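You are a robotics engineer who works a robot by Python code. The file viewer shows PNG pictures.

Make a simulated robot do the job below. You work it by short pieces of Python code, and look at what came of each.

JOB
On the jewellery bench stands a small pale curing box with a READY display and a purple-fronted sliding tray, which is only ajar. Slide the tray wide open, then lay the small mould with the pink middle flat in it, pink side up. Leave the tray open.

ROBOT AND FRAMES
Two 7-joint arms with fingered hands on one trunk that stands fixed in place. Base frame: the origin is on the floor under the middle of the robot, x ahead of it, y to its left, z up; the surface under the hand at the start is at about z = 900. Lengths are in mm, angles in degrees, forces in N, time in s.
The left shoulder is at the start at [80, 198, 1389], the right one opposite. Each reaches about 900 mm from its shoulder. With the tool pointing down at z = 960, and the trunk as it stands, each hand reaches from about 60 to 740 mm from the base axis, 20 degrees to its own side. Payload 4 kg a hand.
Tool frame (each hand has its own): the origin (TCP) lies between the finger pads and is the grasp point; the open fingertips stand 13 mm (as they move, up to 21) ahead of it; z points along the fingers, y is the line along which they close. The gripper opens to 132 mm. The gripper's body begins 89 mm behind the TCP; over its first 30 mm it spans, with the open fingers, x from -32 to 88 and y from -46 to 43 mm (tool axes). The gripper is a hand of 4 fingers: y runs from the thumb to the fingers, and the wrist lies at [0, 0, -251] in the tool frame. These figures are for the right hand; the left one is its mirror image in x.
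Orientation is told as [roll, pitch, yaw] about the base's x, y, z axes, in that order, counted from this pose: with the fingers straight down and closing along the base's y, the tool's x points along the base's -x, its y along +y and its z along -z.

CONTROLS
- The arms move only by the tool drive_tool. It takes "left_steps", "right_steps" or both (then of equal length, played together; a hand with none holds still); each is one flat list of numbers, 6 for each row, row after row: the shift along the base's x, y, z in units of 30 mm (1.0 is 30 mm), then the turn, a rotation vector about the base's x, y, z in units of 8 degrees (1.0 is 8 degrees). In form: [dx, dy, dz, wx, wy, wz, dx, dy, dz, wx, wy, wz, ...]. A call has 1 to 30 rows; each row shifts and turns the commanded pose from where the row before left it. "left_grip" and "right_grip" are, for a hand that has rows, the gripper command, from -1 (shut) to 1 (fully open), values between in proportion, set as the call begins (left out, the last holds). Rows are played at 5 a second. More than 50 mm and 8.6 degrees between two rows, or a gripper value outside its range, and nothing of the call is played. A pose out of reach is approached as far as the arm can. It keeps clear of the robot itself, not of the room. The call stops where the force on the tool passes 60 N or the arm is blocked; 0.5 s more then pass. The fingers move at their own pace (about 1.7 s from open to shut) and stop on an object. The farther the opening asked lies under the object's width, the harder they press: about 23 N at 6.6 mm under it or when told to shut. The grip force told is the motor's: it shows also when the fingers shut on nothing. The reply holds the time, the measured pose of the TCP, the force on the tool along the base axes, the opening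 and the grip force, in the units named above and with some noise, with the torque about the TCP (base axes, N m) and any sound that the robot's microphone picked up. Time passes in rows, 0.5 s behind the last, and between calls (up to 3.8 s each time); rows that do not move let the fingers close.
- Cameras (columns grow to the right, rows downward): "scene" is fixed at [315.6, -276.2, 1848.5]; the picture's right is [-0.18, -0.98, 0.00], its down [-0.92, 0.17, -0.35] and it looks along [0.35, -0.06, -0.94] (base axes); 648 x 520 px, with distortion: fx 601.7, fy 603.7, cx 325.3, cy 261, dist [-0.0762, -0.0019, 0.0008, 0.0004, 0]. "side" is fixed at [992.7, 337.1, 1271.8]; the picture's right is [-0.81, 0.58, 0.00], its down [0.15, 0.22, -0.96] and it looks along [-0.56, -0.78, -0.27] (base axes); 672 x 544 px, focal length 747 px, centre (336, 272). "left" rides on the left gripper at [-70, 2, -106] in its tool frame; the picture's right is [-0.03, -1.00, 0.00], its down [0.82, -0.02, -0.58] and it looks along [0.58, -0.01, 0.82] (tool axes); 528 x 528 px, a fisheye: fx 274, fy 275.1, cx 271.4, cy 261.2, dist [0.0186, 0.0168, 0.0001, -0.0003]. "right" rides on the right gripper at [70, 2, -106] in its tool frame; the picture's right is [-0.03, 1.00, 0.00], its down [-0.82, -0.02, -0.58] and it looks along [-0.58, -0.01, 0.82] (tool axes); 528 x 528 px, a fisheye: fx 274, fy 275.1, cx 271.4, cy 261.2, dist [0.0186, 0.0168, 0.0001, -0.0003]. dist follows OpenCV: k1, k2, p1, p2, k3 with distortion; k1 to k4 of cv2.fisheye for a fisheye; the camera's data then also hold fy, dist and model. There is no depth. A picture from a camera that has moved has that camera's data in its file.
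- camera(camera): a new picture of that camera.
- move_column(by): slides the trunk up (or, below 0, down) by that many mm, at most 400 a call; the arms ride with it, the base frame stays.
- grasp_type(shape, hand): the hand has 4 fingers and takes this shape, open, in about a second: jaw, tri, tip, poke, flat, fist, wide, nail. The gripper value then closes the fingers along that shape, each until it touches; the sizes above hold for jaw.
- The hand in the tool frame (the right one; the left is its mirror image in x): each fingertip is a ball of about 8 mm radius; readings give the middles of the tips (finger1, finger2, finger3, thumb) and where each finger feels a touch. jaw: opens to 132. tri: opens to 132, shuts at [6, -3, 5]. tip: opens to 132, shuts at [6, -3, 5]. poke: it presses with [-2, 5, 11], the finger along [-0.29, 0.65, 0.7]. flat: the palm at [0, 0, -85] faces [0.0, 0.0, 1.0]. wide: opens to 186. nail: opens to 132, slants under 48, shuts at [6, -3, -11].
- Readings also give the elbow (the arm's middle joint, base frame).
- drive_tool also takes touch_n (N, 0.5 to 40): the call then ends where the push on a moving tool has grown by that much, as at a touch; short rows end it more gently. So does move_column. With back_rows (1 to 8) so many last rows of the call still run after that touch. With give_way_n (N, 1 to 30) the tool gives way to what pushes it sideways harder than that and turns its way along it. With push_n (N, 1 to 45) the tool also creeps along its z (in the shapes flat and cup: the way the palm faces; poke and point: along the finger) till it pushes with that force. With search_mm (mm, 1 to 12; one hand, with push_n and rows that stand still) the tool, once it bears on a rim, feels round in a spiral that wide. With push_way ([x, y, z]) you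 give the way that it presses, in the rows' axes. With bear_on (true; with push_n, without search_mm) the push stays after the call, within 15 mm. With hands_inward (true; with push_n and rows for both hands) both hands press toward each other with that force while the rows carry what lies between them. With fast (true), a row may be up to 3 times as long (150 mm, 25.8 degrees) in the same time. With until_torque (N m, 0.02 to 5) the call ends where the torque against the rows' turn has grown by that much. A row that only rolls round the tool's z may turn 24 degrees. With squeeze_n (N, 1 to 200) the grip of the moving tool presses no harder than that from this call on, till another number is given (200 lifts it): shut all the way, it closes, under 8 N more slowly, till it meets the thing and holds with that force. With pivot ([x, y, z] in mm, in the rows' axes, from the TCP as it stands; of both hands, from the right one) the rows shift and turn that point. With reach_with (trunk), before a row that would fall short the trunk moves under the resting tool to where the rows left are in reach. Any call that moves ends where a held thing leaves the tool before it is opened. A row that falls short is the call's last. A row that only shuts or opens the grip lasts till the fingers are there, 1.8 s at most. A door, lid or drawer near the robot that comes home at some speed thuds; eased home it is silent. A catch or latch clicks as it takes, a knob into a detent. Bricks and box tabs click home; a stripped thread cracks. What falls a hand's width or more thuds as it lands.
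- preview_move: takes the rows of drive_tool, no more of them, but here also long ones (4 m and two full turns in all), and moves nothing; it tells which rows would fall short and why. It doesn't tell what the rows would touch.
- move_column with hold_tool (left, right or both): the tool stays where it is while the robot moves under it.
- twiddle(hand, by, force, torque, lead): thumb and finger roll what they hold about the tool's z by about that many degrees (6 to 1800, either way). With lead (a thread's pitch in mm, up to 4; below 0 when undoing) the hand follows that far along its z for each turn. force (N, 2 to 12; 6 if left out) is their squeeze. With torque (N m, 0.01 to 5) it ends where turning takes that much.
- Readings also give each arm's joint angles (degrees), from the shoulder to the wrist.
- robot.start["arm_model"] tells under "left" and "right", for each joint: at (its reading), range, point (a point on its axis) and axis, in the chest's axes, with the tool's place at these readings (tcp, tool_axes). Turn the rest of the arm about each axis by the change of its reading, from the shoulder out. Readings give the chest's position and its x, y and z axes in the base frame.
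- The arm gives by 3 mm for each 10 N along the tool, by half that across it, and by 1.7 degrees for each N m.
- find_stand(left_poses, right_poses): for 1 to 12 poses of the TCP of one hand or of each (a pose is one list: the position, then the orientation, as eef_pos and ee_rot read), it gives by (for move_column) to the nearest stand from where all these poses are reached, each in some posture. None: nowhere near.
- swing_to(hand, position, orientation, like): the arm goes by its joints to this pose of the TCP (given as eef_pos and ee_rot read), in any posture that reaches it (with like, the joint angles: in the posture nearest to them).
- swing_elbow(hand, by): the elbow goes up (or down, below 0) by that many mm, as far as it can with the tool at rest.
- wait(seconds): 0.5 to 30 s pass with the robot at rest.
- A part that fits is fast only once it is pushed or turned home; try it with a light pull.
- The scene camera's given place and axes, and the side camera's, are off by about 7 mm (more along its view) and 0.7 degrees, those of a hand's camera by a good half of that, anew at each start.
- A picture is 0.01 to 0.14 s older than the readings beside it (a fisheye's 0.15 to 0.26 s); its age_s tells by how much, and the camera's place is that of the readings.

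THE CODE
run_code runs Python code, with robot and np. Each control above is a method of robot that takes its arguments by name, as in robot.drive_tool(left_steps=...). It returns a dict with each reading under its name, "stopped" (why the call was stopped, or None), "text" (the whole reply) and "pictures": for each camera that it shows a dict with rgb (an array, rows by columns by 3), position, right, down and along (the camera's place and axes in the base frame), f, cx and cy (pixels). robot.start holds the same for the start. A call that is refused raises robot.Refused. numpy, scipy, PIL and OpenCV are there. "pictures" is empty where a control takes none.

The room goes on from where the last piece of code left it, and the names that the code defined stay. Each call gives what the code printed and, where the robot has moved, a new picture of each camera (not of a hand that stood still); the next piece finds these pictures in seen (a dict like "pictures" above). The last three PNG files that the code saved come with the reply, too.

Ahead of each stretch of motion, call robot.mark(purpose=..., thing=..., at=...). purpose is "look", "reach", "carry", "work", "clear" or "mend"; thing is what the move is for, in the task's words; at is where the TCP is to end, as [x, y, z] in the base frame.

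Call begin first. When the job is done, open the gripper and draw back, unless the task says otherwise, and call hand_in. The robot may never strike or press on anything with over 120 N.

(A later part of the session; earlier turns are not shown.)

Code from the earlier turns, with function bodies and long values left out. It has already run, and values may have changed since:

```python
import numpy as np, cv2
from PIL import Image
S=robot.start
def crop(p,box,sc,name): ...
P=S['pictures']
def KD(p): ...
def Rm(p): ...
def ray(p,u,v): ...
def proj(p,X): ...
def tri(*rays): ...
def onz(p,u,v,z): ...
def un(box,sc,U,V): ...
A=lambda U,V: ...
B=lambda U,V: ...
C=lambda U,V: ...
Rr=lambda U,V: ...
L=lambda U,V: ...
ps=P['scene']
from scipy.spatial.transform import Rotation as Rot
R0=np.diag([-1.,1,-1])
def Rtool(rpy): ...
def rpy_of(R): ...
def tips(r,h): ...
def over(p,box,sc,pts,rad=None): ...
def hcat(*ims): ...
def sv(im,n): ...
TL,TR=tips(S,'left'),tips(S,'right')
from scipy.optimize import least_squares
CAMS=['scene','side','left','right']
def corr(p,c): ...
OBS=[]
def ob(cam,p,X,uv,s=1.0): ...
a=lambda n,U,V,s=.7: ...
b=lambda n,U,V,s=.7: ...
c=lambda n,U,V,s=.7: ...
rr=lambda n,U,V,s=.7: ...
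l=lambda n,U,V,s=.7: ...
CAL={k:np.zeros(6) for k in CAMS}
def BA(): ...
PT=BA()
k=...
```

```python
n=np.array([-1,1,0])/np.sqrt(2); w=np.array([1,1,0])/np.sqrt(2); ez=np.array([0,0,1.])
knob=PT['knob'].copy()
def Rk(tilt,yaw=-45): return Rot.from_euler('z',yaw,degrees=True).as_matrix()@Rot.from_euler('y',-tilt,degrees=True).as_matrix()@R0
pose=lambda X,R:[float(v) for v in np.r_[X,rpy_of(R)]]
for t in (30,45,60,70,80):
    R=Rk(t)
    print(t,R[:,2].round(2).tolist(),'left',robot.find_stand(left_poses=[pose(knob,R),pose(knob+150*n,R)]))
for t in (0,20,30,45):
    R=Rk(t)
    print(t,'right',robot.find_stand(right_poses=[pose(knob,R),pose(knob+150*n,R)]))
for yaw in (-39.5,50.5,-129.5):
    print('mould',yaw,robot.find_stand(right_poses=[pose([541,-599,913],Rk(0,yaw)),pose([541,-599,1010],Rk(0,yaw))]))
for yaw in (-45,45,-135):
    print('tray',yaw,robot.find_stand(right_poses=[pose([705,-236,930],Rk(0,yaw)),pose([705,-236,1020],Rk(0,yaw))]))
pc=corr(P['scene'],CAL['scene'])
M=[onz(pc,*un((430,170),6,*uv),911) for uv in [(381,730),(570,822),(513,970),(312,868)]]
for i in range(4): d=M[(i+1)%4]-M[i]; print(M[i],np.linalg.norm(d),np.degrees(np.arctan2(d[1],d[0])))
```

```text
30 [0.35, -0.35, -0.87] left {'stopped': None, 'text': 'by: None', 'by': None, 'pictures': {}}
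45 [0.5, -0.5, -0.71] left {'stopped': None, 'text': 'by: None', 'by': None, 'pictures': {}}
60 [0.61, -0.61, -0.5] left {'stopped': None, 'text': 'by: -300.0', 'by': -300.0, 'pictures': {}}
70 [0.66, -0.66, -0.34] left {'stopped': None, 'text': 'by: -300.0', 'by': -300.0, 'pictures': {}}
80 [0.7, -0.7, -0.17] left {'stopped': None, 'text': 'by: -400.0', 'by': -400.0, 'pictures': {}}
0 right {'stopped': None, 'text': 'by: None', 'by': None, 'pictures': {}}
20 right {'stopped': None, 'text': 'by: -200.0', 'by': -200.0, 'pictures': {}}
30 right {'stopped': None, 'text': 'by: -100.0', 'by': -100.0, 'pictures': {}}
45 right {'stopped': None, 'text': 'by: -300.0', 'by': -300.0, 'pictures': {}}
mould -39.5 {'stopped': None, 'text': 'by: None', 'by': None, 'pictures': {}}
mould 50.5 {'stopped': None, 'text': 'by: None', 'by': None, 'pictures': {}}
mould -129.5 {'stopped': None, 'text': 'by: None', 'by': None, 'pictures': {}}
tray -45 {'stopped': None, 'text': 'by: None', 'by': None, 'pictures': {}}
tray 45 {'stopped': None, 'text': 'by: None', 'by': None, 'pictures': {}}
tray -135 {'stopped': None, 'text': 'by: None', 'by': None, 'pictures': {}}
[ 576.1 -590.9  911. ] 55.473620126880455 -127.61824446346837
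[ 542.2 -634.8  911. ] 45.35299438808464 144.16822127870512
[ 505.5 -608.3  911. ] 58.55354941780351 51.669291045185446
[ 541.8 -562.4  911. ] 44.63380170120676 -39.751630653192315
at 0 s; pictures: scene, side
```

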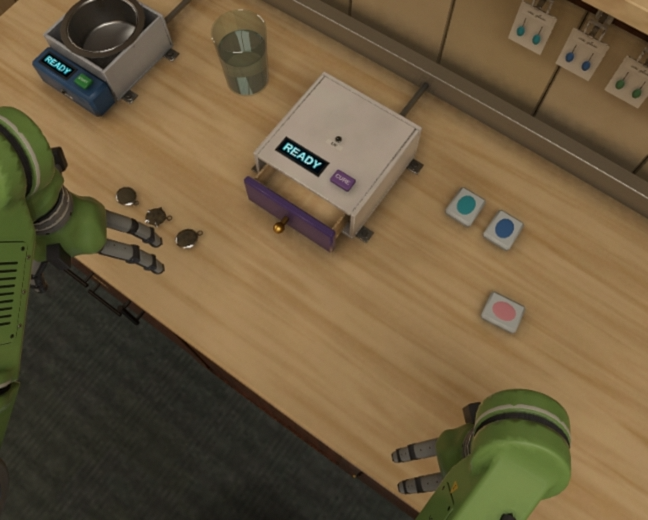

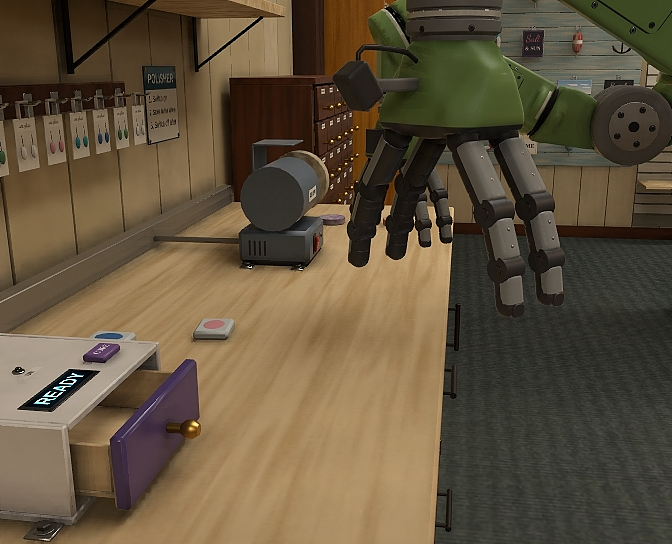

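```python
AM=S['arm_model']
def fk(h,q,chest=None,axes=None,full=False):
    m=AM[h]; R=np.eye(3); t=np.zeros(3); pts=[]
    for i in range(7):
        p=np.array(m['point'][i]); ax=np.array(m['axis'][i]); ax=ax/np.linalg.norm(ax)
        pts.append(R@p+t)
        Ri=Rot.from_rotvec(ax*np.radians(q[i]-m['at'][i])).as_matrix()
        t=t+R@(p-Ri@p); R=R@Ri
    X=R@np.array(m['tcp'])+t; Rt=R@np.array(m['tool_axes']).T
    Ca=np.array(S['chest axes'] if axes is None else axes).T; c0=np.array(S['chest position'] if chest is None else chest)
    if full: return Ca@X+c0,Ca@Rt,np.array(pts)@Ca.T+c0
    return Ca@X+c0,Ca@Rt
def ik(h,X,R,q0,dz=0,reg=0.01):
    ch=np.array(S['chest position'])+[0,0,dz]; rg=np.array(AM[h]['range'])
    def f(q):
        x,r=fk(h,q,ch); return np.r_[x-X,np.degrees(Rot.from_matrix(r@R.T).as_rotvec())*3,reg*(q-q0)]
    s=least_squares(f,np.clip(q0,rg[:,0]+.01,rg[:,1]-.01),bounds=(rg[:,0],rg[:,1]))
    return s.x,np.linalg.norm(s.fun[:3]),np.linalg.norm(s.fun[3:6])/3,fk(h,s.x,ch,full=True)[2]
qL=np.array(S['left_joint angles']);qR=np.array(S['right_joint angles'])
print(fk('left',qL,full=True),fk('right',qR,full=True),sep='\n')
def show(nm,h,X,R,dz,q0=None):
    q,e,ea,pts=ik(h,np.array(X,float),R,(qL if h=='left' else qR) if q0 is None else q0,dz)
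    print(nm,dz,'q',q.round(0),'err %.1f %.1f'%(e,ea),'elbow',pts[3].round(0),'d %.0f'%np.linalg.norm(pts[5]-pts[1])); return q
for dz in (0,-100,-150,-200,-250,-300):
    for t in (50,60,70): show('knobL t%d'%t,'left',knob,Rk(t),dz)
    for t in (30,45): show('knobR t%d'%t,'right',knob,Rk(t),dz)
    show('mould','right',[541,-599,913],Rk(0,-38),dz)
    show('tray','right',[705,-236,930],Rk(0,-45),dz)
    print()
```

```text
(array([ 633.1,  -31.8, 1134.3]), array([[-1.,  0.,  0.],
       [ 0.,  1., -0.],
       [-0., -0., -1.]]), array([[  80.5,  197. , 1487.7],
       [  80.5,  197. , 1387.7],
       [ 210.3,  143.2, 1295.7],
       [ 367.8,   77.9, 1274.8],
       [ 463.1,   38.4, 1288.6],
       [ 632.5,  -31.8, 1385.7],
       [ 632.7,  -31.8, 1315.7]]))
(array([ 327.5, -440.2, 1056.8]), array([[-1., -0.,  0.],
       [-0.,  1., -0.],
       [-0., -0., -1.]]), array([[  80.5, -198.1, 1487.7],
       [  80.5, -198.1, 1387.7],
       [   7.6, -126.4, 1254.4],
       [ 122.7, -239.6, 1195.6],
       [ 196.3, -311.8, 1210.1],
       [ 326.7, -440. , 1308.1],
       [ 326.8, -440. , 1238.1]]))
knobL t50 0 q [-37.  66. -12.  15. 164.  19. -89.] err 19.5 10.0 elbow [ 329.   12. 1249.] d 647
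knobL t60 0 q [-36.  65. -12.   9. 164.   0. -79.] err 17.6 8.5 elbow [ 331.   18. 1243.] d 645
knobL t70 0 q [-32.  58. -12.  19. 109. -13. -17.] err 20.2 2.4 elbow [ 325.   44. 1209.] d 647
knobR t30 0 q [ -2.  35.  22.  35. 133.  85. 116.] err 0.0 0.0 elbow [ 337. -187. 1188.] d 607
knobR t45 0 q [ -7.  25.  25.  40. 121.  75. 130.] err 0.0 0.0 elbow [ 303. -172. 1156.] d 593
mould 0 q [ 41.  69. -12.  19. 153.  91.  60.] err 1.1 0.5 elbow [ 321. -407. 1270.] d 647
tray 0 q [  3.  71. -12.  19. 153.  91. 104.] err 4.1 1.9 elbow [ 402. -218. 1280.] d 647

knobL t50 -100 q [ -36.   61.  -12.   46.  164.   54. -109.] err 6.7 8.3 elbow [ 321.   23. 1122.] d 629
knobL t60 -100 q [ -37.   54.  -12.   53.  164.   42. -101.] err 6.3 10.4 elbow [ 300.   34. 1086.] d 618
knobL t70 -100 q [-36.  40.  31.   2. 164.   1. -77.] err 6.5 9.3 elbow [ 306.   35. 1139.] d 622
knobR t30 -100 q [ -2.  33.  32.  41. 126. 103. 103.] err 0.0 0.0 elbow [ 340. -187. 1110.] d 577
knobR t45 -100 q [ -7.  22.  36.  47. 118.  91. 114.] err 0.0 0.0 elbow [ 304. -172. 1075.] d 555
mould -100 q [ 41.  52.  17.  27. 139. 120.  46.] err 0.0 0.0 elbow [ 309. -397. 1161.] d 623
tray -100 q [  3.  62.   9.  25. 140. 118.  92.] err 0.0 0.0 elbow [ 398. -217. 1186.] d 635

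knobL t50 -150 q [ -35.   62.  -12.   53.  164.   64. -115.] err 5.7 6.5 elbow [ 325.   25. 1077.] d 618
knobL t60 -150 q [ -36.   54.  -12.   62.  164.   54. -107.] err 6.3 9.3 elbow [ 304.   35. 1040.] d 602
knobL t70 -150 q [-37.  49. -12.  64. 164.  37. -97.] err 6.9 11.2 elbow [ 285.   44. 1013.] d 598
knobR t30 -150 q [ -2.  35.  35.  42. 122. 111.  97.] err 0.0 0.0 elbow [ 347. -187. 1077.] d 568
knobR t45 -150 q [ -7.  23.  40.  49. 116.  98. 107.] err 0.0 0.0 elbow [ 312. -171. 1040.] d 542
mould -150 q [ 41.  53.  22.  29. 133. 131.  40.] err 0.0 0.0 elbow [ 311. -399. 1126.] d 615
tray -150 q [  3.  62.  13.  28. 134. 129.  85.] err 0.0 0.0 elbow [ 400. -217. 1150.] d 628

knobL t50 -200 q [ -34.   64.  -12.   58.  164.   72. -119.] err 4.4 4.8 elbow [ 334.   25. 1041.] d 610
knobL t60 -200 q [ -35.   57.  -12.   67.  164.   63. -113.] err 5.8 7.8 elbow [ 312.   33. 1001.] d 591
knobL t70 -200 q [ -36.   50.  -12.   71.  164.   48. -103.] err 6.8 10.5 elbow [291.  42. 971.] d 581
knobR t30 -200 q [ -2.  39.  36.  43. 118. 119.  91.] err 0.0 0.0 elbow [ 357. -186. 1048.] d 564
knobR t45 -200 q [ -7.  26.  43.  49. 113. 105. 101.] err 0.0 0.0 elbow [ 322. -170. 1009.] d 533
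mould -200 q [ 41.  56.  23.  30. 125. 141.  32.] err 0.0 0.0 elbow [ 315. -402. 1097.] d 611
tray -200 q [  3.  65.  14.  29. 127. 138.  79.] err 0.0 0.0 elbow [ 404. -218. 1121.] d 626

knobL t50 -250 q [ -33.   68.  -12.   59.  164.   79. -122.] err 3.0 3.0 elbow [ 343.   23. 1010.] d 607
knobL t60 -250 q [ -35.   60.  -12.   70.  164.   70. -117.] err 4.9 6.3 elbow [323.  30. 968.] d 584
knobL t70 -250 q [ -36.   53.  -12.   75.  164.   57. -108.] err 6.5 9.4 elbow [302.  37. 936.] d 570
knobR t30 -250 q [ -2.  44.  37.  43. 114. 126.  85.] err 0.0 0.0 elbow [ 368. -186. 1024.] d 563
knobR t45 -250 q [ -7.  30.  44.  49. 110. 112.  94.] err 0.0 0.0 elbow [ 334. -169.  981.] d 529
mould -250 q [ 41.  61.  23.  30. 117. 151.  24.] err 0.0 0.0 elbow [ 320. -406. 1073.] d 611
tray -250 q [  3.  71.  12.  29. 120. 147.  72.] err 0.0 0.0 elbow [ 410. -218. 1098.] d 627

knobL t50 -300 q [ -33.   73.  -12.   59.  164.   84. -125.] err 1.6 1.5 elbow [353.  21. 986.] d 607
knobL t60 -300 q [ -34.   64.  -12.   71.  164.   77. -120.] err 4.0 4.8 elbow [335.  27. 940.] d 581
knobL t70 -300 q [ -35.   57.  -12.   78.  164.   65. -112.] err 6.0 8.2 elbow [315.  32. 905.] d 564
knobR t30 -300 q [ -2.  50.  36.  42. 109. 133.  79.] err 0.0 0.0 elbow [ 379. -185. 1003.] d 568
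knobR t45 -300 q [ -7.  35.  45.  49. 106. 118.  88.] err 0.0 0.0 elbow [ 347. -167.  957.] d 530
mould -300 q [ 41.  67.  22.  29. 107. 162.  14.] err 0.0 0.0 elbow [ 325. -410. 1055.] d 615
tray -300 q [  3.  79.   8.  28. 114. 155.  66.] err 0.0 0.0 elbow [ 414. -218. 1083.] d 633
at 0 s; pictures: none, as the robot has not moved
```

```python
def Rk2(tilt,az,roll=0): return Rk(tilt,az)@Rot.from_euler('z',roll,degrees=True).as_matrix()
for dz in (-120,-160):
  for t in (45,55,65):
    for az in (-15,-25,-35,-55,-65,-75):
        R=Rk2(t,az)
        q,e,ea,pts=ik('left',knob,R,qL,dz); q2,e2,ea2,p2=ik('left',knob+140*n,R,q,dz)
        print(dz,t,az,q.round(0),'%.1f %.1f'%(e,ea),'d %.0f'%np.linalg.norm(pts[5]-pts[1]),pts[3].round(0),'|',q2.round(0),'%.1f %.1f'%(e2,ea2))
```

```text
-120 45 -15 [-41.  77. -12.  19. 141.  51. -66.] 1.8 0.5 d 647 [ 331.  -19. 1189.] | [-43.  97. -26.   2. 130.  67. -61.] 47.9 20.6
-120 45 -25 [-38.  66.  -7.  32. 153.  56. -87.] 0.0 0.0 d 640 [ 330.    1. 1146.] | [ -36.   25.   12.   82.  146.   89. -106.] 0.0 0.0
-120 45 -35 [ -35.   67.  -12.   39.  164.   58. -105.] 0.2 0.2 d 636 [ 335.   16. 1134.] | [ -32.   29.    3.   89.  155.   90. -119.] 0.0 0.0
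-120 45 -55 [ -35.   65.  -12.   45.  164.   65. -123.] 13.8 12.5 d 631 [ 333.   19. 1127.] | [ -28.   40.  -12.   93.  164.   98. -142.] 4.2 5.3
-120 45 -65 [ -35.   66.  -12.   45.  164.   70. -133.] 21.5 18.0 d 630 [ 335.   19. 1130.] | [ -27.   44.  -12.   89.  164.  105. -155.] 8.0 9.6
-120 45 -75 [ -34.   67.  -12.   45.  164.   75. -144.] 30.3 23.0 d 630 [ 339.   20. 1137.] | [ -26.   48.  -12.   83.  164.  112. -168.] 11.8 12.9
-120 55 -15 [-42.  60.  -6.  38. 134.  52. -64.] 0.0 0.0 d 634 [ 305.   -5. 1113.] | [-41.  21.  10.  85. 135.  78. -86.] 0.0 0.0
-120 55 -25 [-39.  54.  -3.  45. 150.  50. -83.] 0.0 0.0 d 622 [ 305.   16. 1090.] | [-37.  19.  11.  87. 148.  74. -99.] 0.0 0.0
-120 55 -35 [ -36.   57.  -12.   53.  164.   50. -101.] 0.8 1.2 d 618 [ 311.   30. 1081.] | [ -32.   25.   -3.   96.  162.   75. -114.] 0.0 0.0
-120 55 -55 [ -36.   58.  -12.   55.  164.   58. -117.] 12.4 16.1 d 616 [ 314.   28. 1087.] | [ -30.   35.  -12.   99.  164.   89. -135.] 8.8 11.7
-120 55 -65 [ -36.   60.  -12.   54.  164.   64. -127.] 19.6 22.9 d 616 [ 318.   26. 1096.] | [ -28.   39.  -12.   96.  164.   98. -148.] 13.3 17.1
-120 55 -75 [ -35.   62.  -12.   53.  164.   71. -139.] 28.4 28.9 d 618 [ 325.   25. 1107.] | [ -27.   44.  -12.   90.  164.  108. -163.] 17.7 21.2
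-120 65 -15 [-43.  53.  -5.  43. 124.  43. -51.] 0.0 0.0 d 628 [ 288.    4. 1081.] | [-42.  17.   8.  87. 132.  63. -75.] 0.0 0.0
-120 65 -25 [-39.  47.  -3.  50. 146.  38. -73.] 0.0 0.0 d 615 [ 287.   28. 1060.] | [-37.  14.   9.  90. 150.  58. -90.] 0.0 0.0
-120 65 -35 [-36.  50. -12.  58. 164.  37. -93.] 1.3 2.2 d 610 [ 292.   41. 1052.] | [ -33.   24.  -12.  102.  164.   58. -106.] 1.4 1.8
-120 65 -55 [ -37.   51.  -12.   59.  164.   43. -105.] 12.0 19.4 d 607 [ 292.   38. 1055.] | [ -32.   29.  -12.  103.  164.   74. -124.] 12.9 17.4
-120 65 -65 [ -37.   53.  -12.   60.  164.   51. -115.] 18.2 27.5 d 605 [ 297.   35. 1062.] | [ -31.   33.  -12.  101.  164.   87. -138.] 18.1 24.1
-120 65 -75 [ -36.   55.  -12.   60.  164.   61. -128.] 26.3 34.9 d 606 [ 306.   31. 1075.] | [ -28.   39.  -12.   96.  164.  102. -155.] 23.0 29.4
-160 45 -15 [-41.  72.  -7.  30. 141.  64. -75.] 0.0 0.0 d 642 [ 328.  -16. 1134.] | [ -40.   28.   15.   81.  133.   98. -100.] 0.0 0.0
-160 45 -25 [-38.  65.  -4.  39. 151.  65. -92.] 0.0 0.0 d 632 [ 329.    2. 1106.] | [ -36.   27.   15.   83.  143.   97. -110.] 0.0 0.0
-160 45 -35 [ -35.   63.   -3.   41.  162.   65. -107.] 0.0 0.0 d 629 [ 336.   16. 1098.] | [ -32.   26.   15.   84.  153.   96. -121.] 0.0 0.0
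-160 45 -55 [ -34.   67.  -12.   48.  164.   72. -127.] 12.2 10.8 d 626 [ 339.   20. 1096.] | [ -27.   43.  -12.   95.  164.  104. -145.] 2.5 3.1
-160 45 -65 [ -34.   68.  -12.   48.  164.   77. -137.] 20.0 16.3 d 626 [ 342.   20. 1102.] | [ -26.   46.  -12.   91.  164.  111. -157.] 6.1 7.3
-160 45 -75 [ -34.   70.  -12.   47.  164.   81. -148.] 28.6 21.1 d 627 [ 346.   20. 1110.] | [ -25.   51.  -12.   85.  164.  117. -170.] 9.6 10.5
-160 55 -15 [-42.  58.  -3.  44. 135.  60. -71.] 0.0 0.0 d 624 [ 304.   -4. 1073.] | [-41.  23.  13.  87. 133.  85. -91.] 0.0 0.0
-160 55 -25 [-39.  53.  -1.  50. 150.  58. -88.] 0.0 0.0 d 612 [ 307.   15. 1054.] | [ -37.   20.   13.   90.  146.   82. -103.] 0.0 0.0
-160 55 -35 [ -35.   57.  -10.   58.  164.   58. -105.] 0.1 0.1 d 608 [ 314.   31. 1046.] | [ -32.   27.   -1.   99.  159.   83. -116.] 0.0 0.0
-160 55 -55 [ -35.   60.  -12.   59.  164.   66. -121.] 12.1 14.7 d 607 [ 320.   28. 1055.] | [ -29.   38.  -12.  101.  164.   95. -138.] 7.4 9.7
-160 55 -65 [ -35.   62.  -12.   58.  164.   72. -131.] 19.3 21.3 d 609 [ 326.   26. 1066.] | [ -27.   42.  -12.   98.  164.  105. -151.] 11.7 14.8
-160 55 -75 [ -34.   64.  -12.   56.  164.   78. -143.] 27.9 27.1 d 613 [ 333.   25. 1079.] | [ -25.   47.  -12.   92.  164.  114. -165.] 15.8 18.9
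-160 65 -15 [-43.  51.  -2.  49. 128.  50. -61.] 0.0 0.0 d 615 [ 287.    5. 1040.] | [-42.  18.  10.  90. 132.  70. -81.] 0.0 0.0
-160 65 -25 [-39.  47.  -0.  55. 147.  46. -79.] 0.0 0.0 d 602 [ 288.   27. 1022.] | [-37.  15.  11.  93. 149.  65. -95.] 0.0 0.0
-160 65 -35 [-36.  51. -12.  64. 164.  45. -98.] 1.1 1.7 d 597 [ 294.   41. 1014.] | [ -33.   26.  -12.  106.  164.   66. -110.] 0.5 0.6
-160 65 -55 [ -36.   53.  -12.   66.  164.   53. -111.] 12.5 18.5 d 594 [ 298.   37. 1022.] | [ -31.   32.  -12.  106.  164.   83. -129.] 11.9 15.7
-160 65 -65 [ -36.   55.  -12.   65.  164.   61. -121.] 19.1 26.3 d 594 [ 305.   34. 1031.] | [ -29.   37.  -12.  104.  164.   95. -142.] 16.8 22.0
-160 65 -75 [ -35.   58.  -12.   64.  164.   71. -134.] 27.3 33.3 d 597 [ 315.   30. 1047.] | [ -27.   43.  -12.   98.  164.  108. -158.] 21.5 27.1
at 0 s; pictures: none, as the robot has not moved
```

```python
robot.mark(purpose='reach',thing='knob of the purple-fronted sliding tray',at=[732,-263,943])
r=robot.grasp_type(shape='tip',hand='left')
print(r['text'])
```

```text
clock: 0.9
left_eef_pos: [635.8, -32.4, 1132.7]
left_ee_rot: [0.1, 0.1, -0.1]
left_wrist_force: [-0.3, -1.1, -0.4]
left_moment: [0.04, 0.03, -0.02]
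left_gripper_width: 132.0
left_gripper_force: 0.1
left_shape: tip
left_fingertips: [[-18.2, 74.3, 4.8], [18.0, 74.2, 4.6], [18.0, -73.5, 5.1], [-18.1, -73.3, 5.2]]
left_joint angles: [-22.5, 57.0, 13.8, 46.9, 106.9, 162.7, -140.6]
left_elbow: [369.2, 76.5, 1275.3]
right_eef_pos: [330.5, -441.6, 1055.8]
right_ee_rot: [0.2, 0.0, 0.0]
right_wrist_force: [0.5, -0.2, -0.5]
right_moment: [0.0, 0.02, 0.01]
right_gripper_width: 131.9
right_gripper_force: 0.0
right_shape: jaw
right_fingertips: [[18.3, 74.0, 5.4], [-17.9, 74.1, 4.4], [-18.1, -74.0, 5.0], [18.7, -74.0, 5.0]]
right_joint angles: [44.4, -37.4, 95.5, 60.0, 105.8, 163.9, -28.7]
right_elbow: [122.3, -239.5, 1199.9]
trunk travel left (down, up): [-798.0, 42.0]
chest position: [3.8, -2.2, 1387.5]
chest axes: [[1.0, 0.0, -0.0024], [0.0, 1.0, 0.0012], [0.0024, -0.0012, 1.0]]
at 1 s; pictures: scene, side
```

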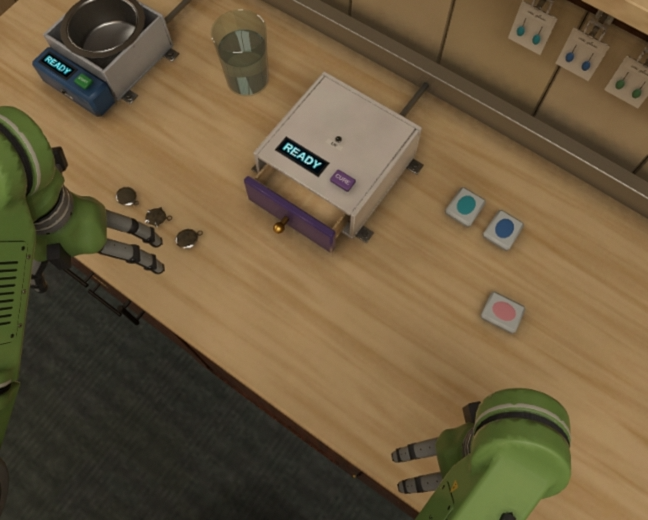

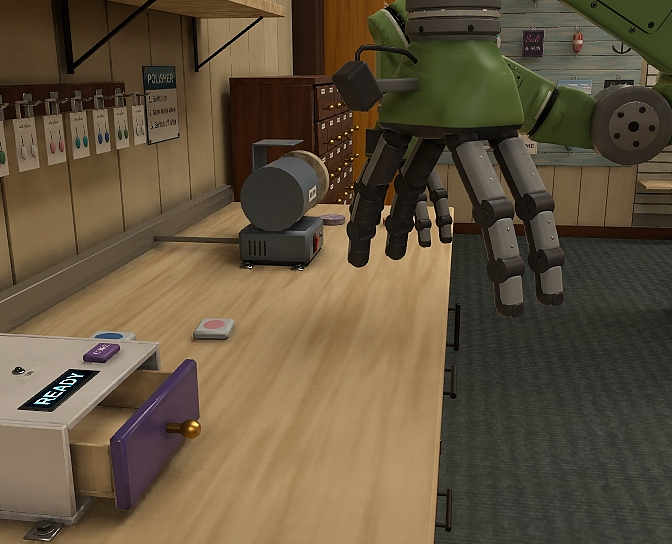

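```python
cs=corr(P['scene'],CAL['scene']); cd=corr(P['side'],CAL['side'])
def nwz(X): X=np.asarray(X); return np.array([X@n,X@w,X[2]])
def line_w(r1,r2):
    (o1,d1),(o2,d2)=r1,r2
    M=np.array([[d1@n,-d2@n],[d1[2],-d2[2]]]); t=np.linalg.solve(M,[(o2-o1)@n,(o2-o1)[2]])
    return nwz(o1+t[0]*d1),nwz(o2+t[1]*d2)
print('shelf edge',line_w(ray(cs,625,17),ray(cd,283,15)))
print('wall foot',nwz(onz(cs,500,150,900)),nwz(onz(cd,120,272,900)))
print('mould',nwz(PT['pink']),'knob',nwz(knob),'edge',nwz(onz(cs,360,472,900)))
def cur(r,h): return np.array(r[h+'_eef_pos'],float),Rtool(r[h+'_ee_rot'])
def rows(poses):
    out=[]
    for (X0,Ra),(X1,Rb) in zip(poses[:-1],poses[1:]):
        out+=list((X1-X0)/30)+list(np.degrees(Rot.from_matrix(Rb@Ra.T).as_rotvec())/8)
    return [float(v) for v in out]
def ease(N,k=0.6):
    s=np.linspace(0,1,N+1); return (1-k)*s+k*(3*s**2-2*s**3)
def path(p0,p1,N,via=None,k=0.6):
    (X0,Ra),(X1,Rb)=p0,p1; rv=Rot.from_matrix(Rb@Ra.T).as_rotvec(); out=[]
    for s in ease(N,k):
        if via is None: X=X0+s*(X1-X0)
        elif len(via)==1: X=(1-s)**2*X0+2*s*(1-s)*via[0]+s*s*X1
        else: X=(1-s)**3*X0+3*s*(1-s)**2*via[0]+3*s*s*(1-s)*via[1]+s**3*X1
        out.append((X,Rot.from_rotvec(rv*s).as_matrix()@Ra))
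    return out
def mx(rw): a=np.reshape(rw,(-1,6)); return round(np.linalg.norm(a[:,:3],axis=1).max()*30,1),round(np.linalg.norm(a[:,3:],axis=1).max()*8,1)
DZ=-130
RL=Rk(55,-30); preL=knob-70*RL[:,2]+[0,0,-DZ]
RM=Rk(0,52); hovR=np.array([541,-599,1000-DZ],float)
pl=path(cur(r,'left'),(preL,RL),12); pr=path(cur(r,'right'),(hovR,RM),12)
rl,rr_=rows(pl),rows(pr); print(preL,mx(rl),mx(rr_))
print(robot.preview_move(left_steps=rl,right_steps=rr_)['text'])
for h,pp,q in (('left',pl,qL),('right',pr,qR)):
    for X,R in pp[2::2]: q=show(h,h,X,R,0,q)
```

```text
shelf edge (array([-928.8,   43.8, 1399. ]), array([ -928.8, -1047.1,  1399. ]))
wall foot [-1071.9   111.3   900. ] [-1086.1  -332.4   900. ]
mould [-805.9  -40.7  912.4] knob [-703.3  331.5  942.7] edge [-470.9    9.4  900. ]
[ 682.  -234.2 1112.8] (np.float64(22.4), np.float64(6.7)) (np.float64(29.4), np.float64(5.6))
every row is in reach
left fingertips at the last pose, as now bent (base frame): [[729.0, -176.0, 1127.0], [711.0, -166.0, 1097.0], [637.0, -294.0, 1098.0], [655.0, -304.0, 1127.0]]
right fingertips at the last pose, as now bent (base frame): [[469.0, -566.0, 1126.0], [492.0, -538.0, 1126.0], [608.0, -629.0, 1127.0], [586.0, -657.0, 1126.0]]
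left 0 q [ -25.   56.   10.   55.  115.  152. -133.] err 0.0 0.0 elbow [ 359.   69. 1257.] d 588
left 0 q [ -28.   52.    8.   64.  125.  138. -124.] err 0.0 0.0 elbow [ 341.   59. 1230.] d 569
left 0 q [ -31.   47.    6.   71.  135.  120. -115.] err 0.0 0.0 elbow [ 319.   52. 1202.] d 552
left 0 q [ -34.   43.    4.   76.  143.  101. -109.] err 0.0 0.0 elbow [ 297.   48. 1178.] d 544
left 0 q [ -37.   41.    2.   76.  149.   84. -104.] err 0.0 0.0 elbow [ 282.   47. 1162.] d 546
left 0 q [ -38.   41.   -0.   76.  153.   72. -102.] err 0.0 0.0 elbow [ 274.   47. 1156.] d 551
right 0 q [ 44. -27.  94.  51. 107. 163. -33.] err 0.0 0.0 elbow [ 147. -261. 1205.] d 385
right 0 q [ 43. -12.  89.  40. 109. 161. -39.] err 0.0 0.0 elbow [ 181. -291. 1221.] d 429
right 0 q [ 42.   7.  79.  31. 112. 157. -46.] err 0.0 0.0 elbow [ 221. -326. 1243.] d 482
right 0 q [ 42.  26.  64.  24. 118. 151. -51.] err 0.0 0.0 elbow [ 261. -358. 1270.] d 536
right 0 q [ 41.  43.  47.  20. 124. 143. -54.] err 0.0 0.0 elbow [ 293. -385. 1301.] d 582
right 0 q [ 41.  56.  33.  18. 129. 136. -54.] err 0.0 0.0 elbow [ 313. -400. 1327.] d 611
at 1 s; pictures: scene, side
```

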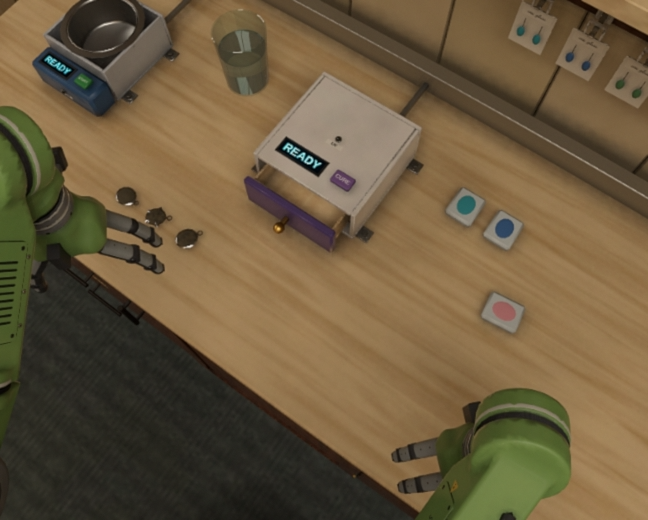

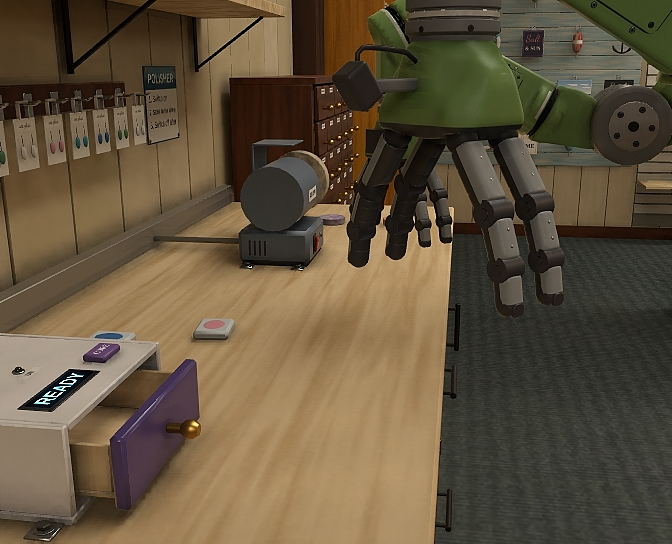

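```python
hovR=np.array([532,-590,990-DZ],float)
pl=path(cur(r,'left'),(preL,RL),12); pr=path(cur(r,'right'),(hovR,RM),12)
robot.mark(purpose='reach',thing='knob of the sliding tray (left hand); right hand goes over the pink mould',at=[float(v) for v in preL])
r=robot.drive_tool(left_steps=rows(pl),right_steps=rows(pr),left_grip=-0.3,right_grip=0.03)
print(r['text']); r1=r
```

```text
clock: 4.5
left_eef_pos: [679.4, -233.5, 1114.6]
left_ee_rot: [-0.6, -55.0, -29.6]
left_wrist_force: [-0.2, -0.3, 0.3]
left_moment: [0.07, 0.02, 0.0]
left_gripper_width: 45.7
left_gripper_force: 0.0
left_shape: tip
left_fingertips: [[-18.1, 31.6, 5.6], [17.5, 30.4, 5.0], [18.5, -30.4, 5.1], [-18.2, -31.1, 5.5]]
left_joint angles: [-37.7, 40.1, -1.3, 78.5, 152.6, 73.7, -102.7]
left_elbow: [271.8, 50.3, 1151.7]
right_eef_pos: [529.8, -587.6, 1121.4]
right_ee_rot: [0.0, 0.0, 52.0]
right_wrist_force: [-0.3, 0.1, 0.8]
right_moment: [0.0, -0.03, 0.02]
right_gripper_width: 67.2
right_gripper_force: 0.0
right_shape: jaw
right_fingertips: [[17.7, 41.6, 4.8], [-17.4, 42.3, 5.5], [-18.1, -42.6, 5.2], [18.0, -42.9, 4.6]]
right_joint angles: [41.0, 47.1, 43.3, 18.3, 126.7, 139.1, -56.3]
right_elbow: [298.1, -391.6, 1311.9]
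left joints allow a turn about the tool's z of: [70.0, -270.0]
right joints allow a turn about the tool's z of: [250.0, -120.0]
trunk travel left (down, up): [-798.0, 42.0]
chest position: [3.0, -4.5, 1388.6]
chest axes: [[1.0, 0.0, -0.0029], [0.0, 1.0, 0.0023], [0.0029, -0.0023, 1.0]]
at 5 s; pictures: scene, right, left, side
```

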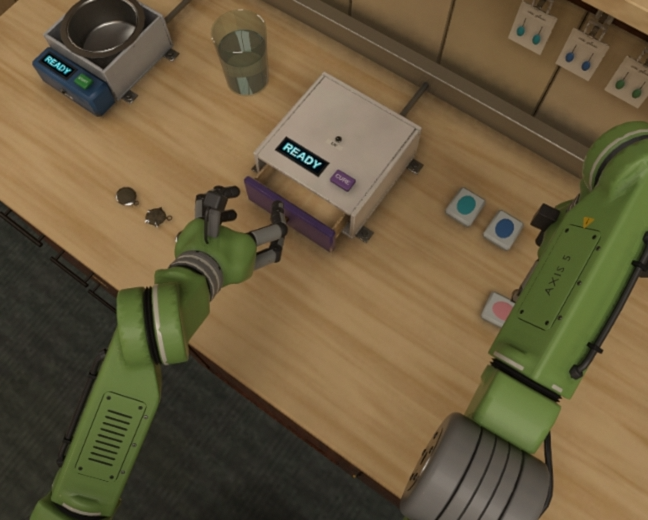

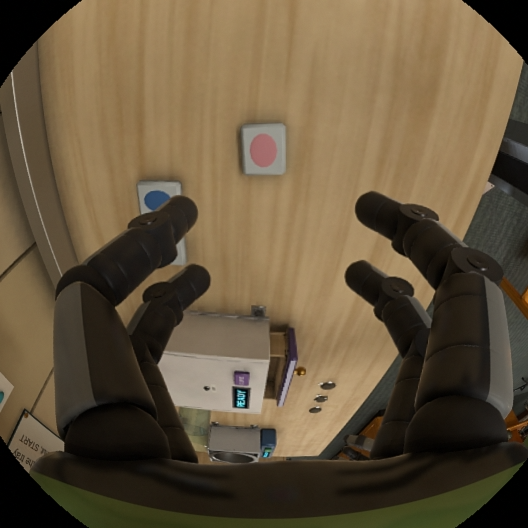

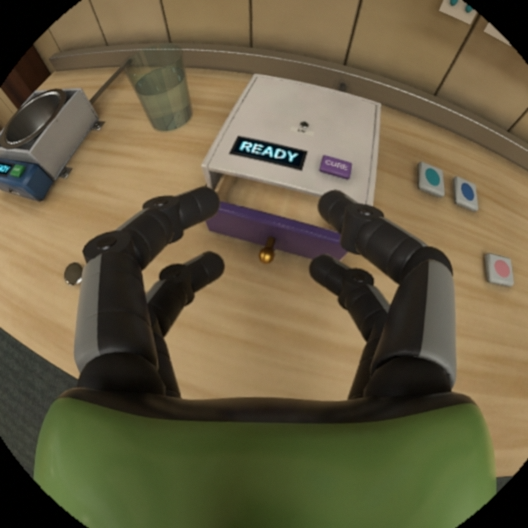

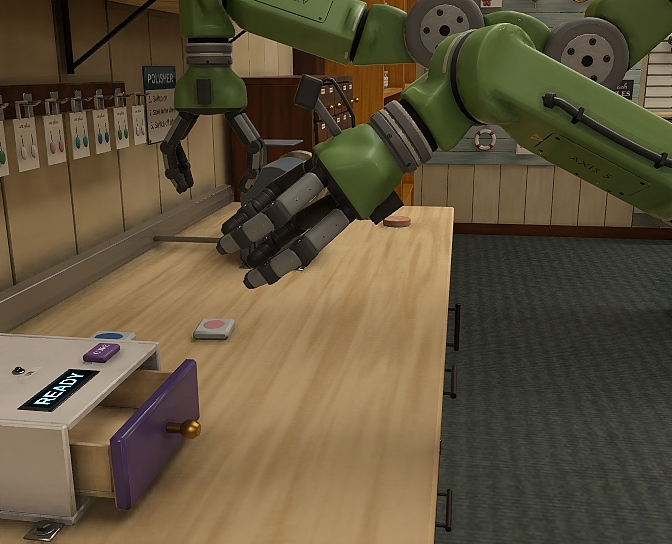

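```python
def snap(*cams): return {k:robot.camera(camera=k) for k in cams}
s1=snap('left','right','scene','side')
print(s1['left'].keys()); print(s1['left']['text'])
P1={k:v['pictures'][k] for k,v in s1.items()}
for k in ('left','right'): print(k,P1[k]['position'],seen[k]['position'],P1[k]['age_s'])
pts=[PT[k] for k in ('knob','root','pink','blue','teal','lamp','r1','r2','r3','r4','fl','fr','br')]
sv(over(corr(P1['left'],CAL['left']),(180,90,400,300),5,pts),'a.png')
sv(hcat(over(corr(P1['right'],CAL['right']),(220,105,310,195),7,pts),over(corr(P1['right'],CAL['right']),(190,300,320,420),5,pts)),'b.png')
def tcpL(tip,R): return tip-R@np.array([-18,0,5.])
for dz in (-130,-150):
  for t in (45,50):
    for az in (-30,-33,-36):
        R=Rk(t,az); X=tcpL(knob-4*n,R)
        q,e,ea,pp=ik('left',X,R,np.array(r['left_joint angles']),dz); q2,e2,ea2,p2=ik('left',X+140*n,R,q,dz)
        print(dz,t,az,q.round(0),'%.1f %.1f'%(e,ea),'d %.0f'%np.linalg.norm(pp[5]-pp[1]),pp[3].round(0),'|',q2.round(0),'%.1f %.1f'%(e2,ea2))
```

```text
dict_keys(['stopped', 'text', 'taken', 'pictures'])
taken
left [ 639.6 -207.  1232.6] [ 639.6 -207.  1232.6] 0.191
right [ 485.7 -644.7 1227.6] [ 485.7 -644.7 1227.6] 0.255
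-130 45 -30 [-37.  61.  -9.  47. 157.  63. -99.] 0.0 0.0 d 626 [ 321.   16. 1101.] | [ -35.   27.    4.   91.  149.   92. -113.] 0.0 0.0
-130 45 -33 [ -36.   61.   -9.   47.  160.   63. -103.] 0.0 0.0 d 625 [ 323.   20. 1099.] | [ -33.   27.    4.   91.  152.   92. -117.] 0.0 0.0
-130 45 -36 [ -35.   60.   -9.   48.  164.   63. -108.] 0.0 0.0 d 624 [ 326.   25. 1099.] | [ -32.   27.    4.   91.  156.   92. -121.] 0.0 0.0
-130 50 -30 [-37.  56.  -9.  52. 157.  59. -97.] 0.0 0.0 d 617 [ 310.   23. 1077.] | [ -35.   24.    2.   94.  152.   84. -110.] 0.0 0.0
-130 50 -33 [ -36.   56.   -8.   53.  161.   59. -102.] 0.0 0.0 d 616 [ 312.   28. 1076.] | [ -33.   24.    2.   94.  156.   84. -114.] 0.0 0.0
-130 50 -36 [ -35.   57.  -12.   55.  164.   59. -106.] 0.5 0.7 d 615 [ 314.   31. 1075.] | [ -32.   26.   -3.   97.  159.   84. -118.] 0.0 0.0
-150 45 -30 [ -37.   61.   -8.   49.  156.   67. -100.] 0.0 0.0 d 621 [ 322.   15. 1083.] | [ -35.   28.    5.   92.  148.   96. -115.] 0.0 0.0
-150 45 -33 [ -36.   61.   -8.   50.  159.   67. -105.] 0.0 0.0 d 620 [ 324.   20. 1081.] | [ -33.   28.    5.   92.  151.   96. -119.] 0.0 0.0
-150 45 -36 [ -35.   60.   -8.   50.  162.   67. -110.] 0.0 0.0 d 620 [ 327.   24. 1081.] | [ -32.   28.    5.   92.  154.   96. -122.] 0.0 0.0
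-150 50 -30 [-37.  56.  -8.  55. 156.  63. -98.] 0.0 0.0 d 611 [ 311.   23. 1060.] | [ -35.   25.    4.   95.  151.   88. -112.] 0.0 0.0
-150 50 -33 [ -36.   56.   -7.   55.  160.   63. -103.] 0.0 0.0 d 611 [ 313.   27. 1058.] | [ -33.   25.    4.   95.  154.   88. -115.] 0.0 0.0
-150 50 -36 [ -35.   57.   -9.   56.  164.   63. -108.] 0.0 0.0 d 610 [ 316.   32. 1058.] | [ -32.   26.    1.   97.  157.   88. -119.] 0.0 0.0
at 5 s; pictures: a.png, b.png
```

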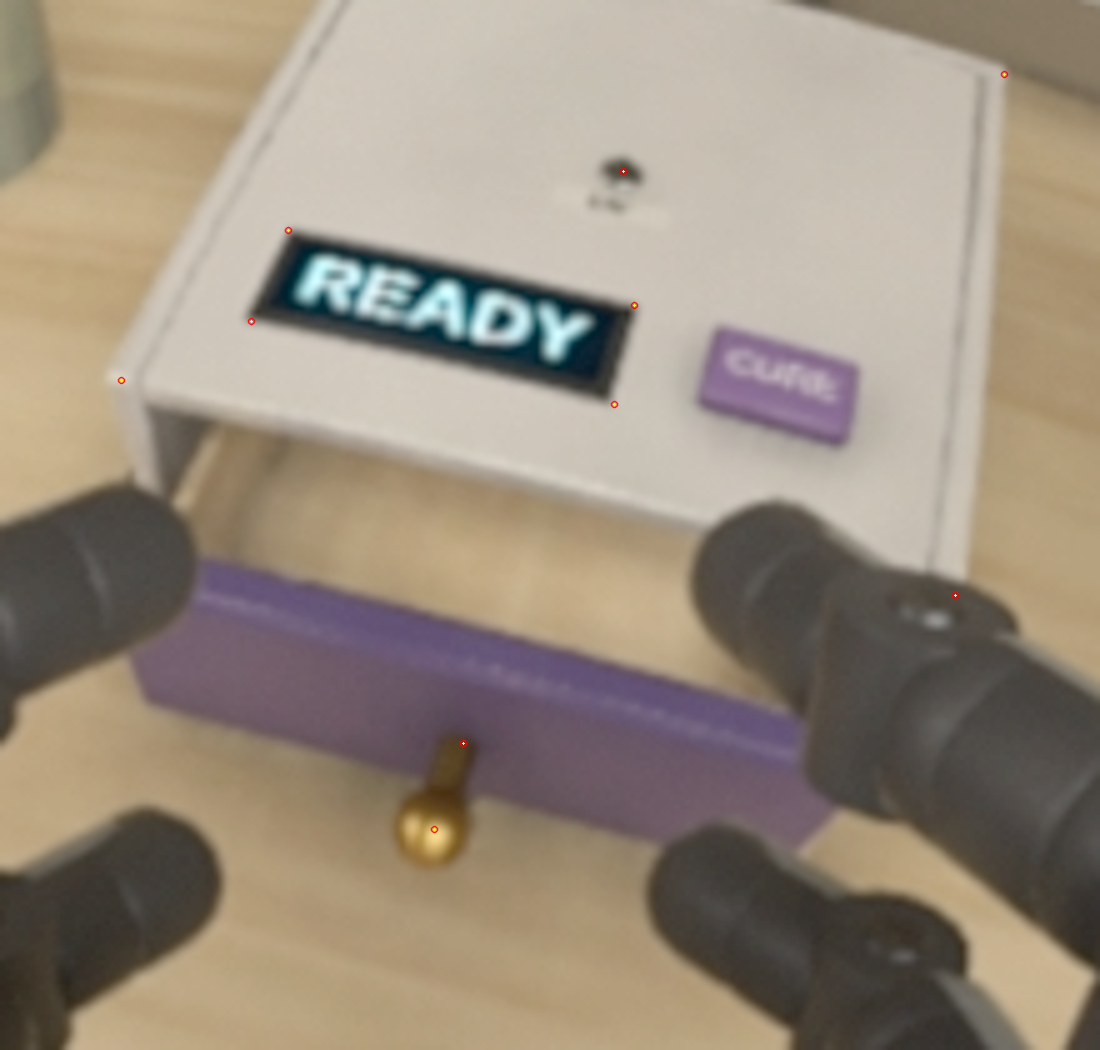

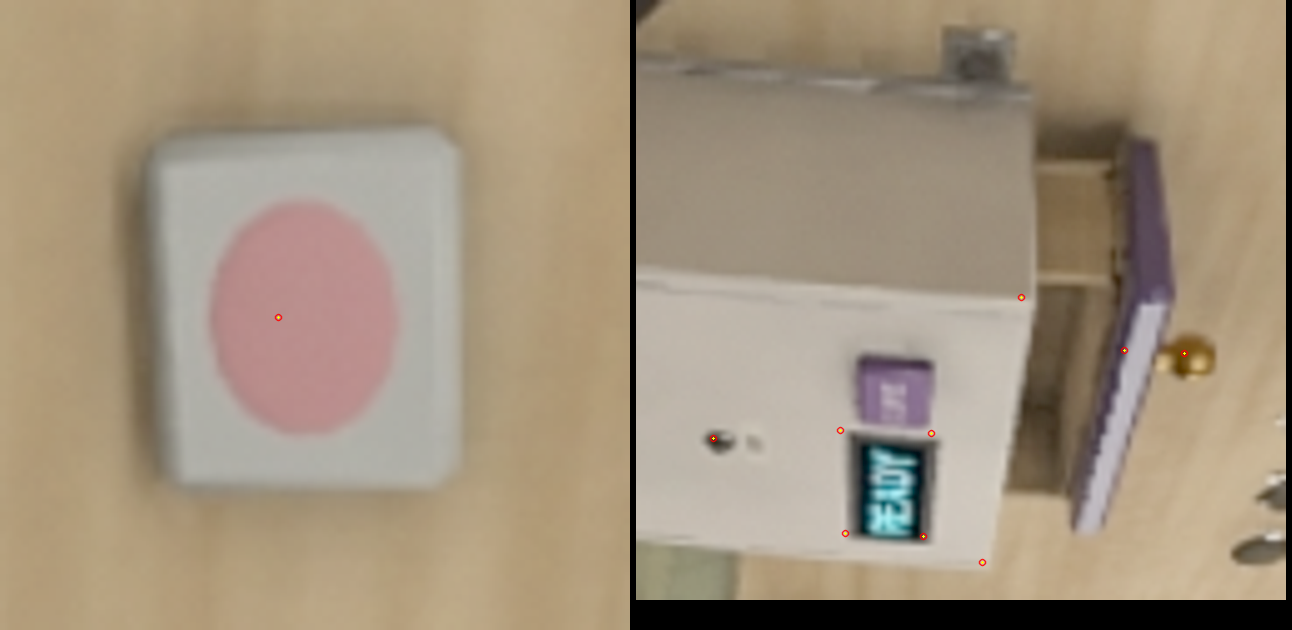

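```python
l1=lambda nme,U,V,s=.7:ob('left',P1['left'],nme,un((180,90),5,U,V),s)
l1('knob',432,828);l1('lamp',621,171);l1('r1',290,232);l1('r2',636,307);l1('r3',610,400);l1('r4',250,319);l1('br',1004,72,1)
ob('right',P1['right'],'pink',un((220,105),7,303,317),.7)
rb=lambda nme,U,V,s=.7:ob('right',P1['right'],nme,un((190,300),5,U-636,V),s)
rb('knob',1193,357);rb('lamp',720,440);rb('r2',848,433,1);rb('r3',938,438,1);rb('r4',929,542,1);rb('r1',853,539,1)
TL1,TR1=tips(r1,'left'),tips(r1,'right')
l1(TL1[0],135,548,1.5);l1(TL1[1],160,870,1.5);l1(TL1[3],755,568,1.5);l1(TL1[2],708,886,1.5)
PT=BA(); print({k:PT[k] for k in ('knob','root','pink')})
robot.mark(purpose='reach',thing='knob of the sliding tray',at=[680,-234,974])
r=robot.move_column(by=-140); print(r['text']); r2=r
s2=snap('left','right','scene','side'); P2={k:v['pictures'][k] for k,v in s2.items()}
pts=[PT[k] for k in ('knob','root','pink','blue','teal','lamp','r1','r2','r3','r4','fl','fr','br')]
sv(over(corr(P2['left'],CAL['left']),(160,40,400,300),4,pts+list(tips(r,'left'))),'a.png')
sv(over(corr(P2['right'],CAL['right']),(150,130,410,320),4,pts+list(tips(r,'right'))),'b.png')
sv(over(corr(P2['side'],CAL['side']),(100,330,400,544),4,[PT['knob']]+list(tips(r,'left')),8),'c.png')
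```

```text
scene [-4.44, -3.95, 13.53, -0.16, 0.36, 0.57]
side [0.5, 4.32, 10.69, -0.25, -0.05, -0.39]
left [1.62, 3.72, -3.05, 0.17, -0.11, 0.22]
right [-1.53, 0.84, 6.4, -0.21, -0.32, 0.09]
rms 0.6746388247799039 worst [('left', array([ 676.8, -267.8, 1126.5]), array([3.7, 1.1])), ('left', array([ 708.2, -213.6, 1126. ]), array([-2.7,  1.3])), ('left', array([ 658.5, -256.7, 1096.7]), array([2.2, 0.9])), ('right', 'r2', array([-2. , -0.2]))]
{'knob': array([ 729.9, -262.1,  944.1]), 'root': array([ 745.6, -278.8,  943.3]), 'pink': array([ 538.7, -596.8,  914.2])}
clock: 6.9
left_eef_pos: [679.6, -232.0, 975.6]
left_ee_rot: [-0.6, -55.0, -29.6]
left_wrist_force: [0.5, 0.7, 0.0]
left_moment: [0.03, -0.01, -0.02]
left_gripper_width: 45.7
left_gripper_force: 0.0
left_shape: tip
left_fingertips: [[-18.1, 31.6, 5.6], [17.5, 30.4, 5.0], [18.5, -30.4, 5.1], [-18.2, -31.1, 5.5]]
left_joint angles: [-37.7, 40.3, -1.6, 78.6, 152.6, 73.6, -102.7]
left_elbow: [271.0, 49.0, 1012.7]
right_eef_pos: [529.6, -588.6, 981.3]
right_ee_rot: [0.0, 0.0, 52.0]
right_wrist_force: [-0.8, -0.2, -0.9]
right_moment: [-0.03, 0.02, 0.02]
right_gripper_width: 67.2
right_gripper_force: 0.0
right_shape: jaw
right_fingertips: [[17.7, 41.6, 4.8], [-17.4, 42.3, 5.5], [-18.1, -42.6, 5.2], [18.0, -42.9, 4.6]]
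right_joint angles: [41.0, 47.1, 44.1, 16.9, 127.4, 138.1, -55.6]
right_elbow: [296.9, -390.0, 1175.6]
trunk travel left (down, up): [-658.0, 182.0]
chest position: [2.8, -3.3, 1249.6]
chest axes: [[1.0, 0.0, -0.0028], [0.0, 1.0, 0.0023], [0.0028, -0.0023, 1.0]]
at 7 s; pictures: scene, right, left, side, a.png, b.png, c.png
```

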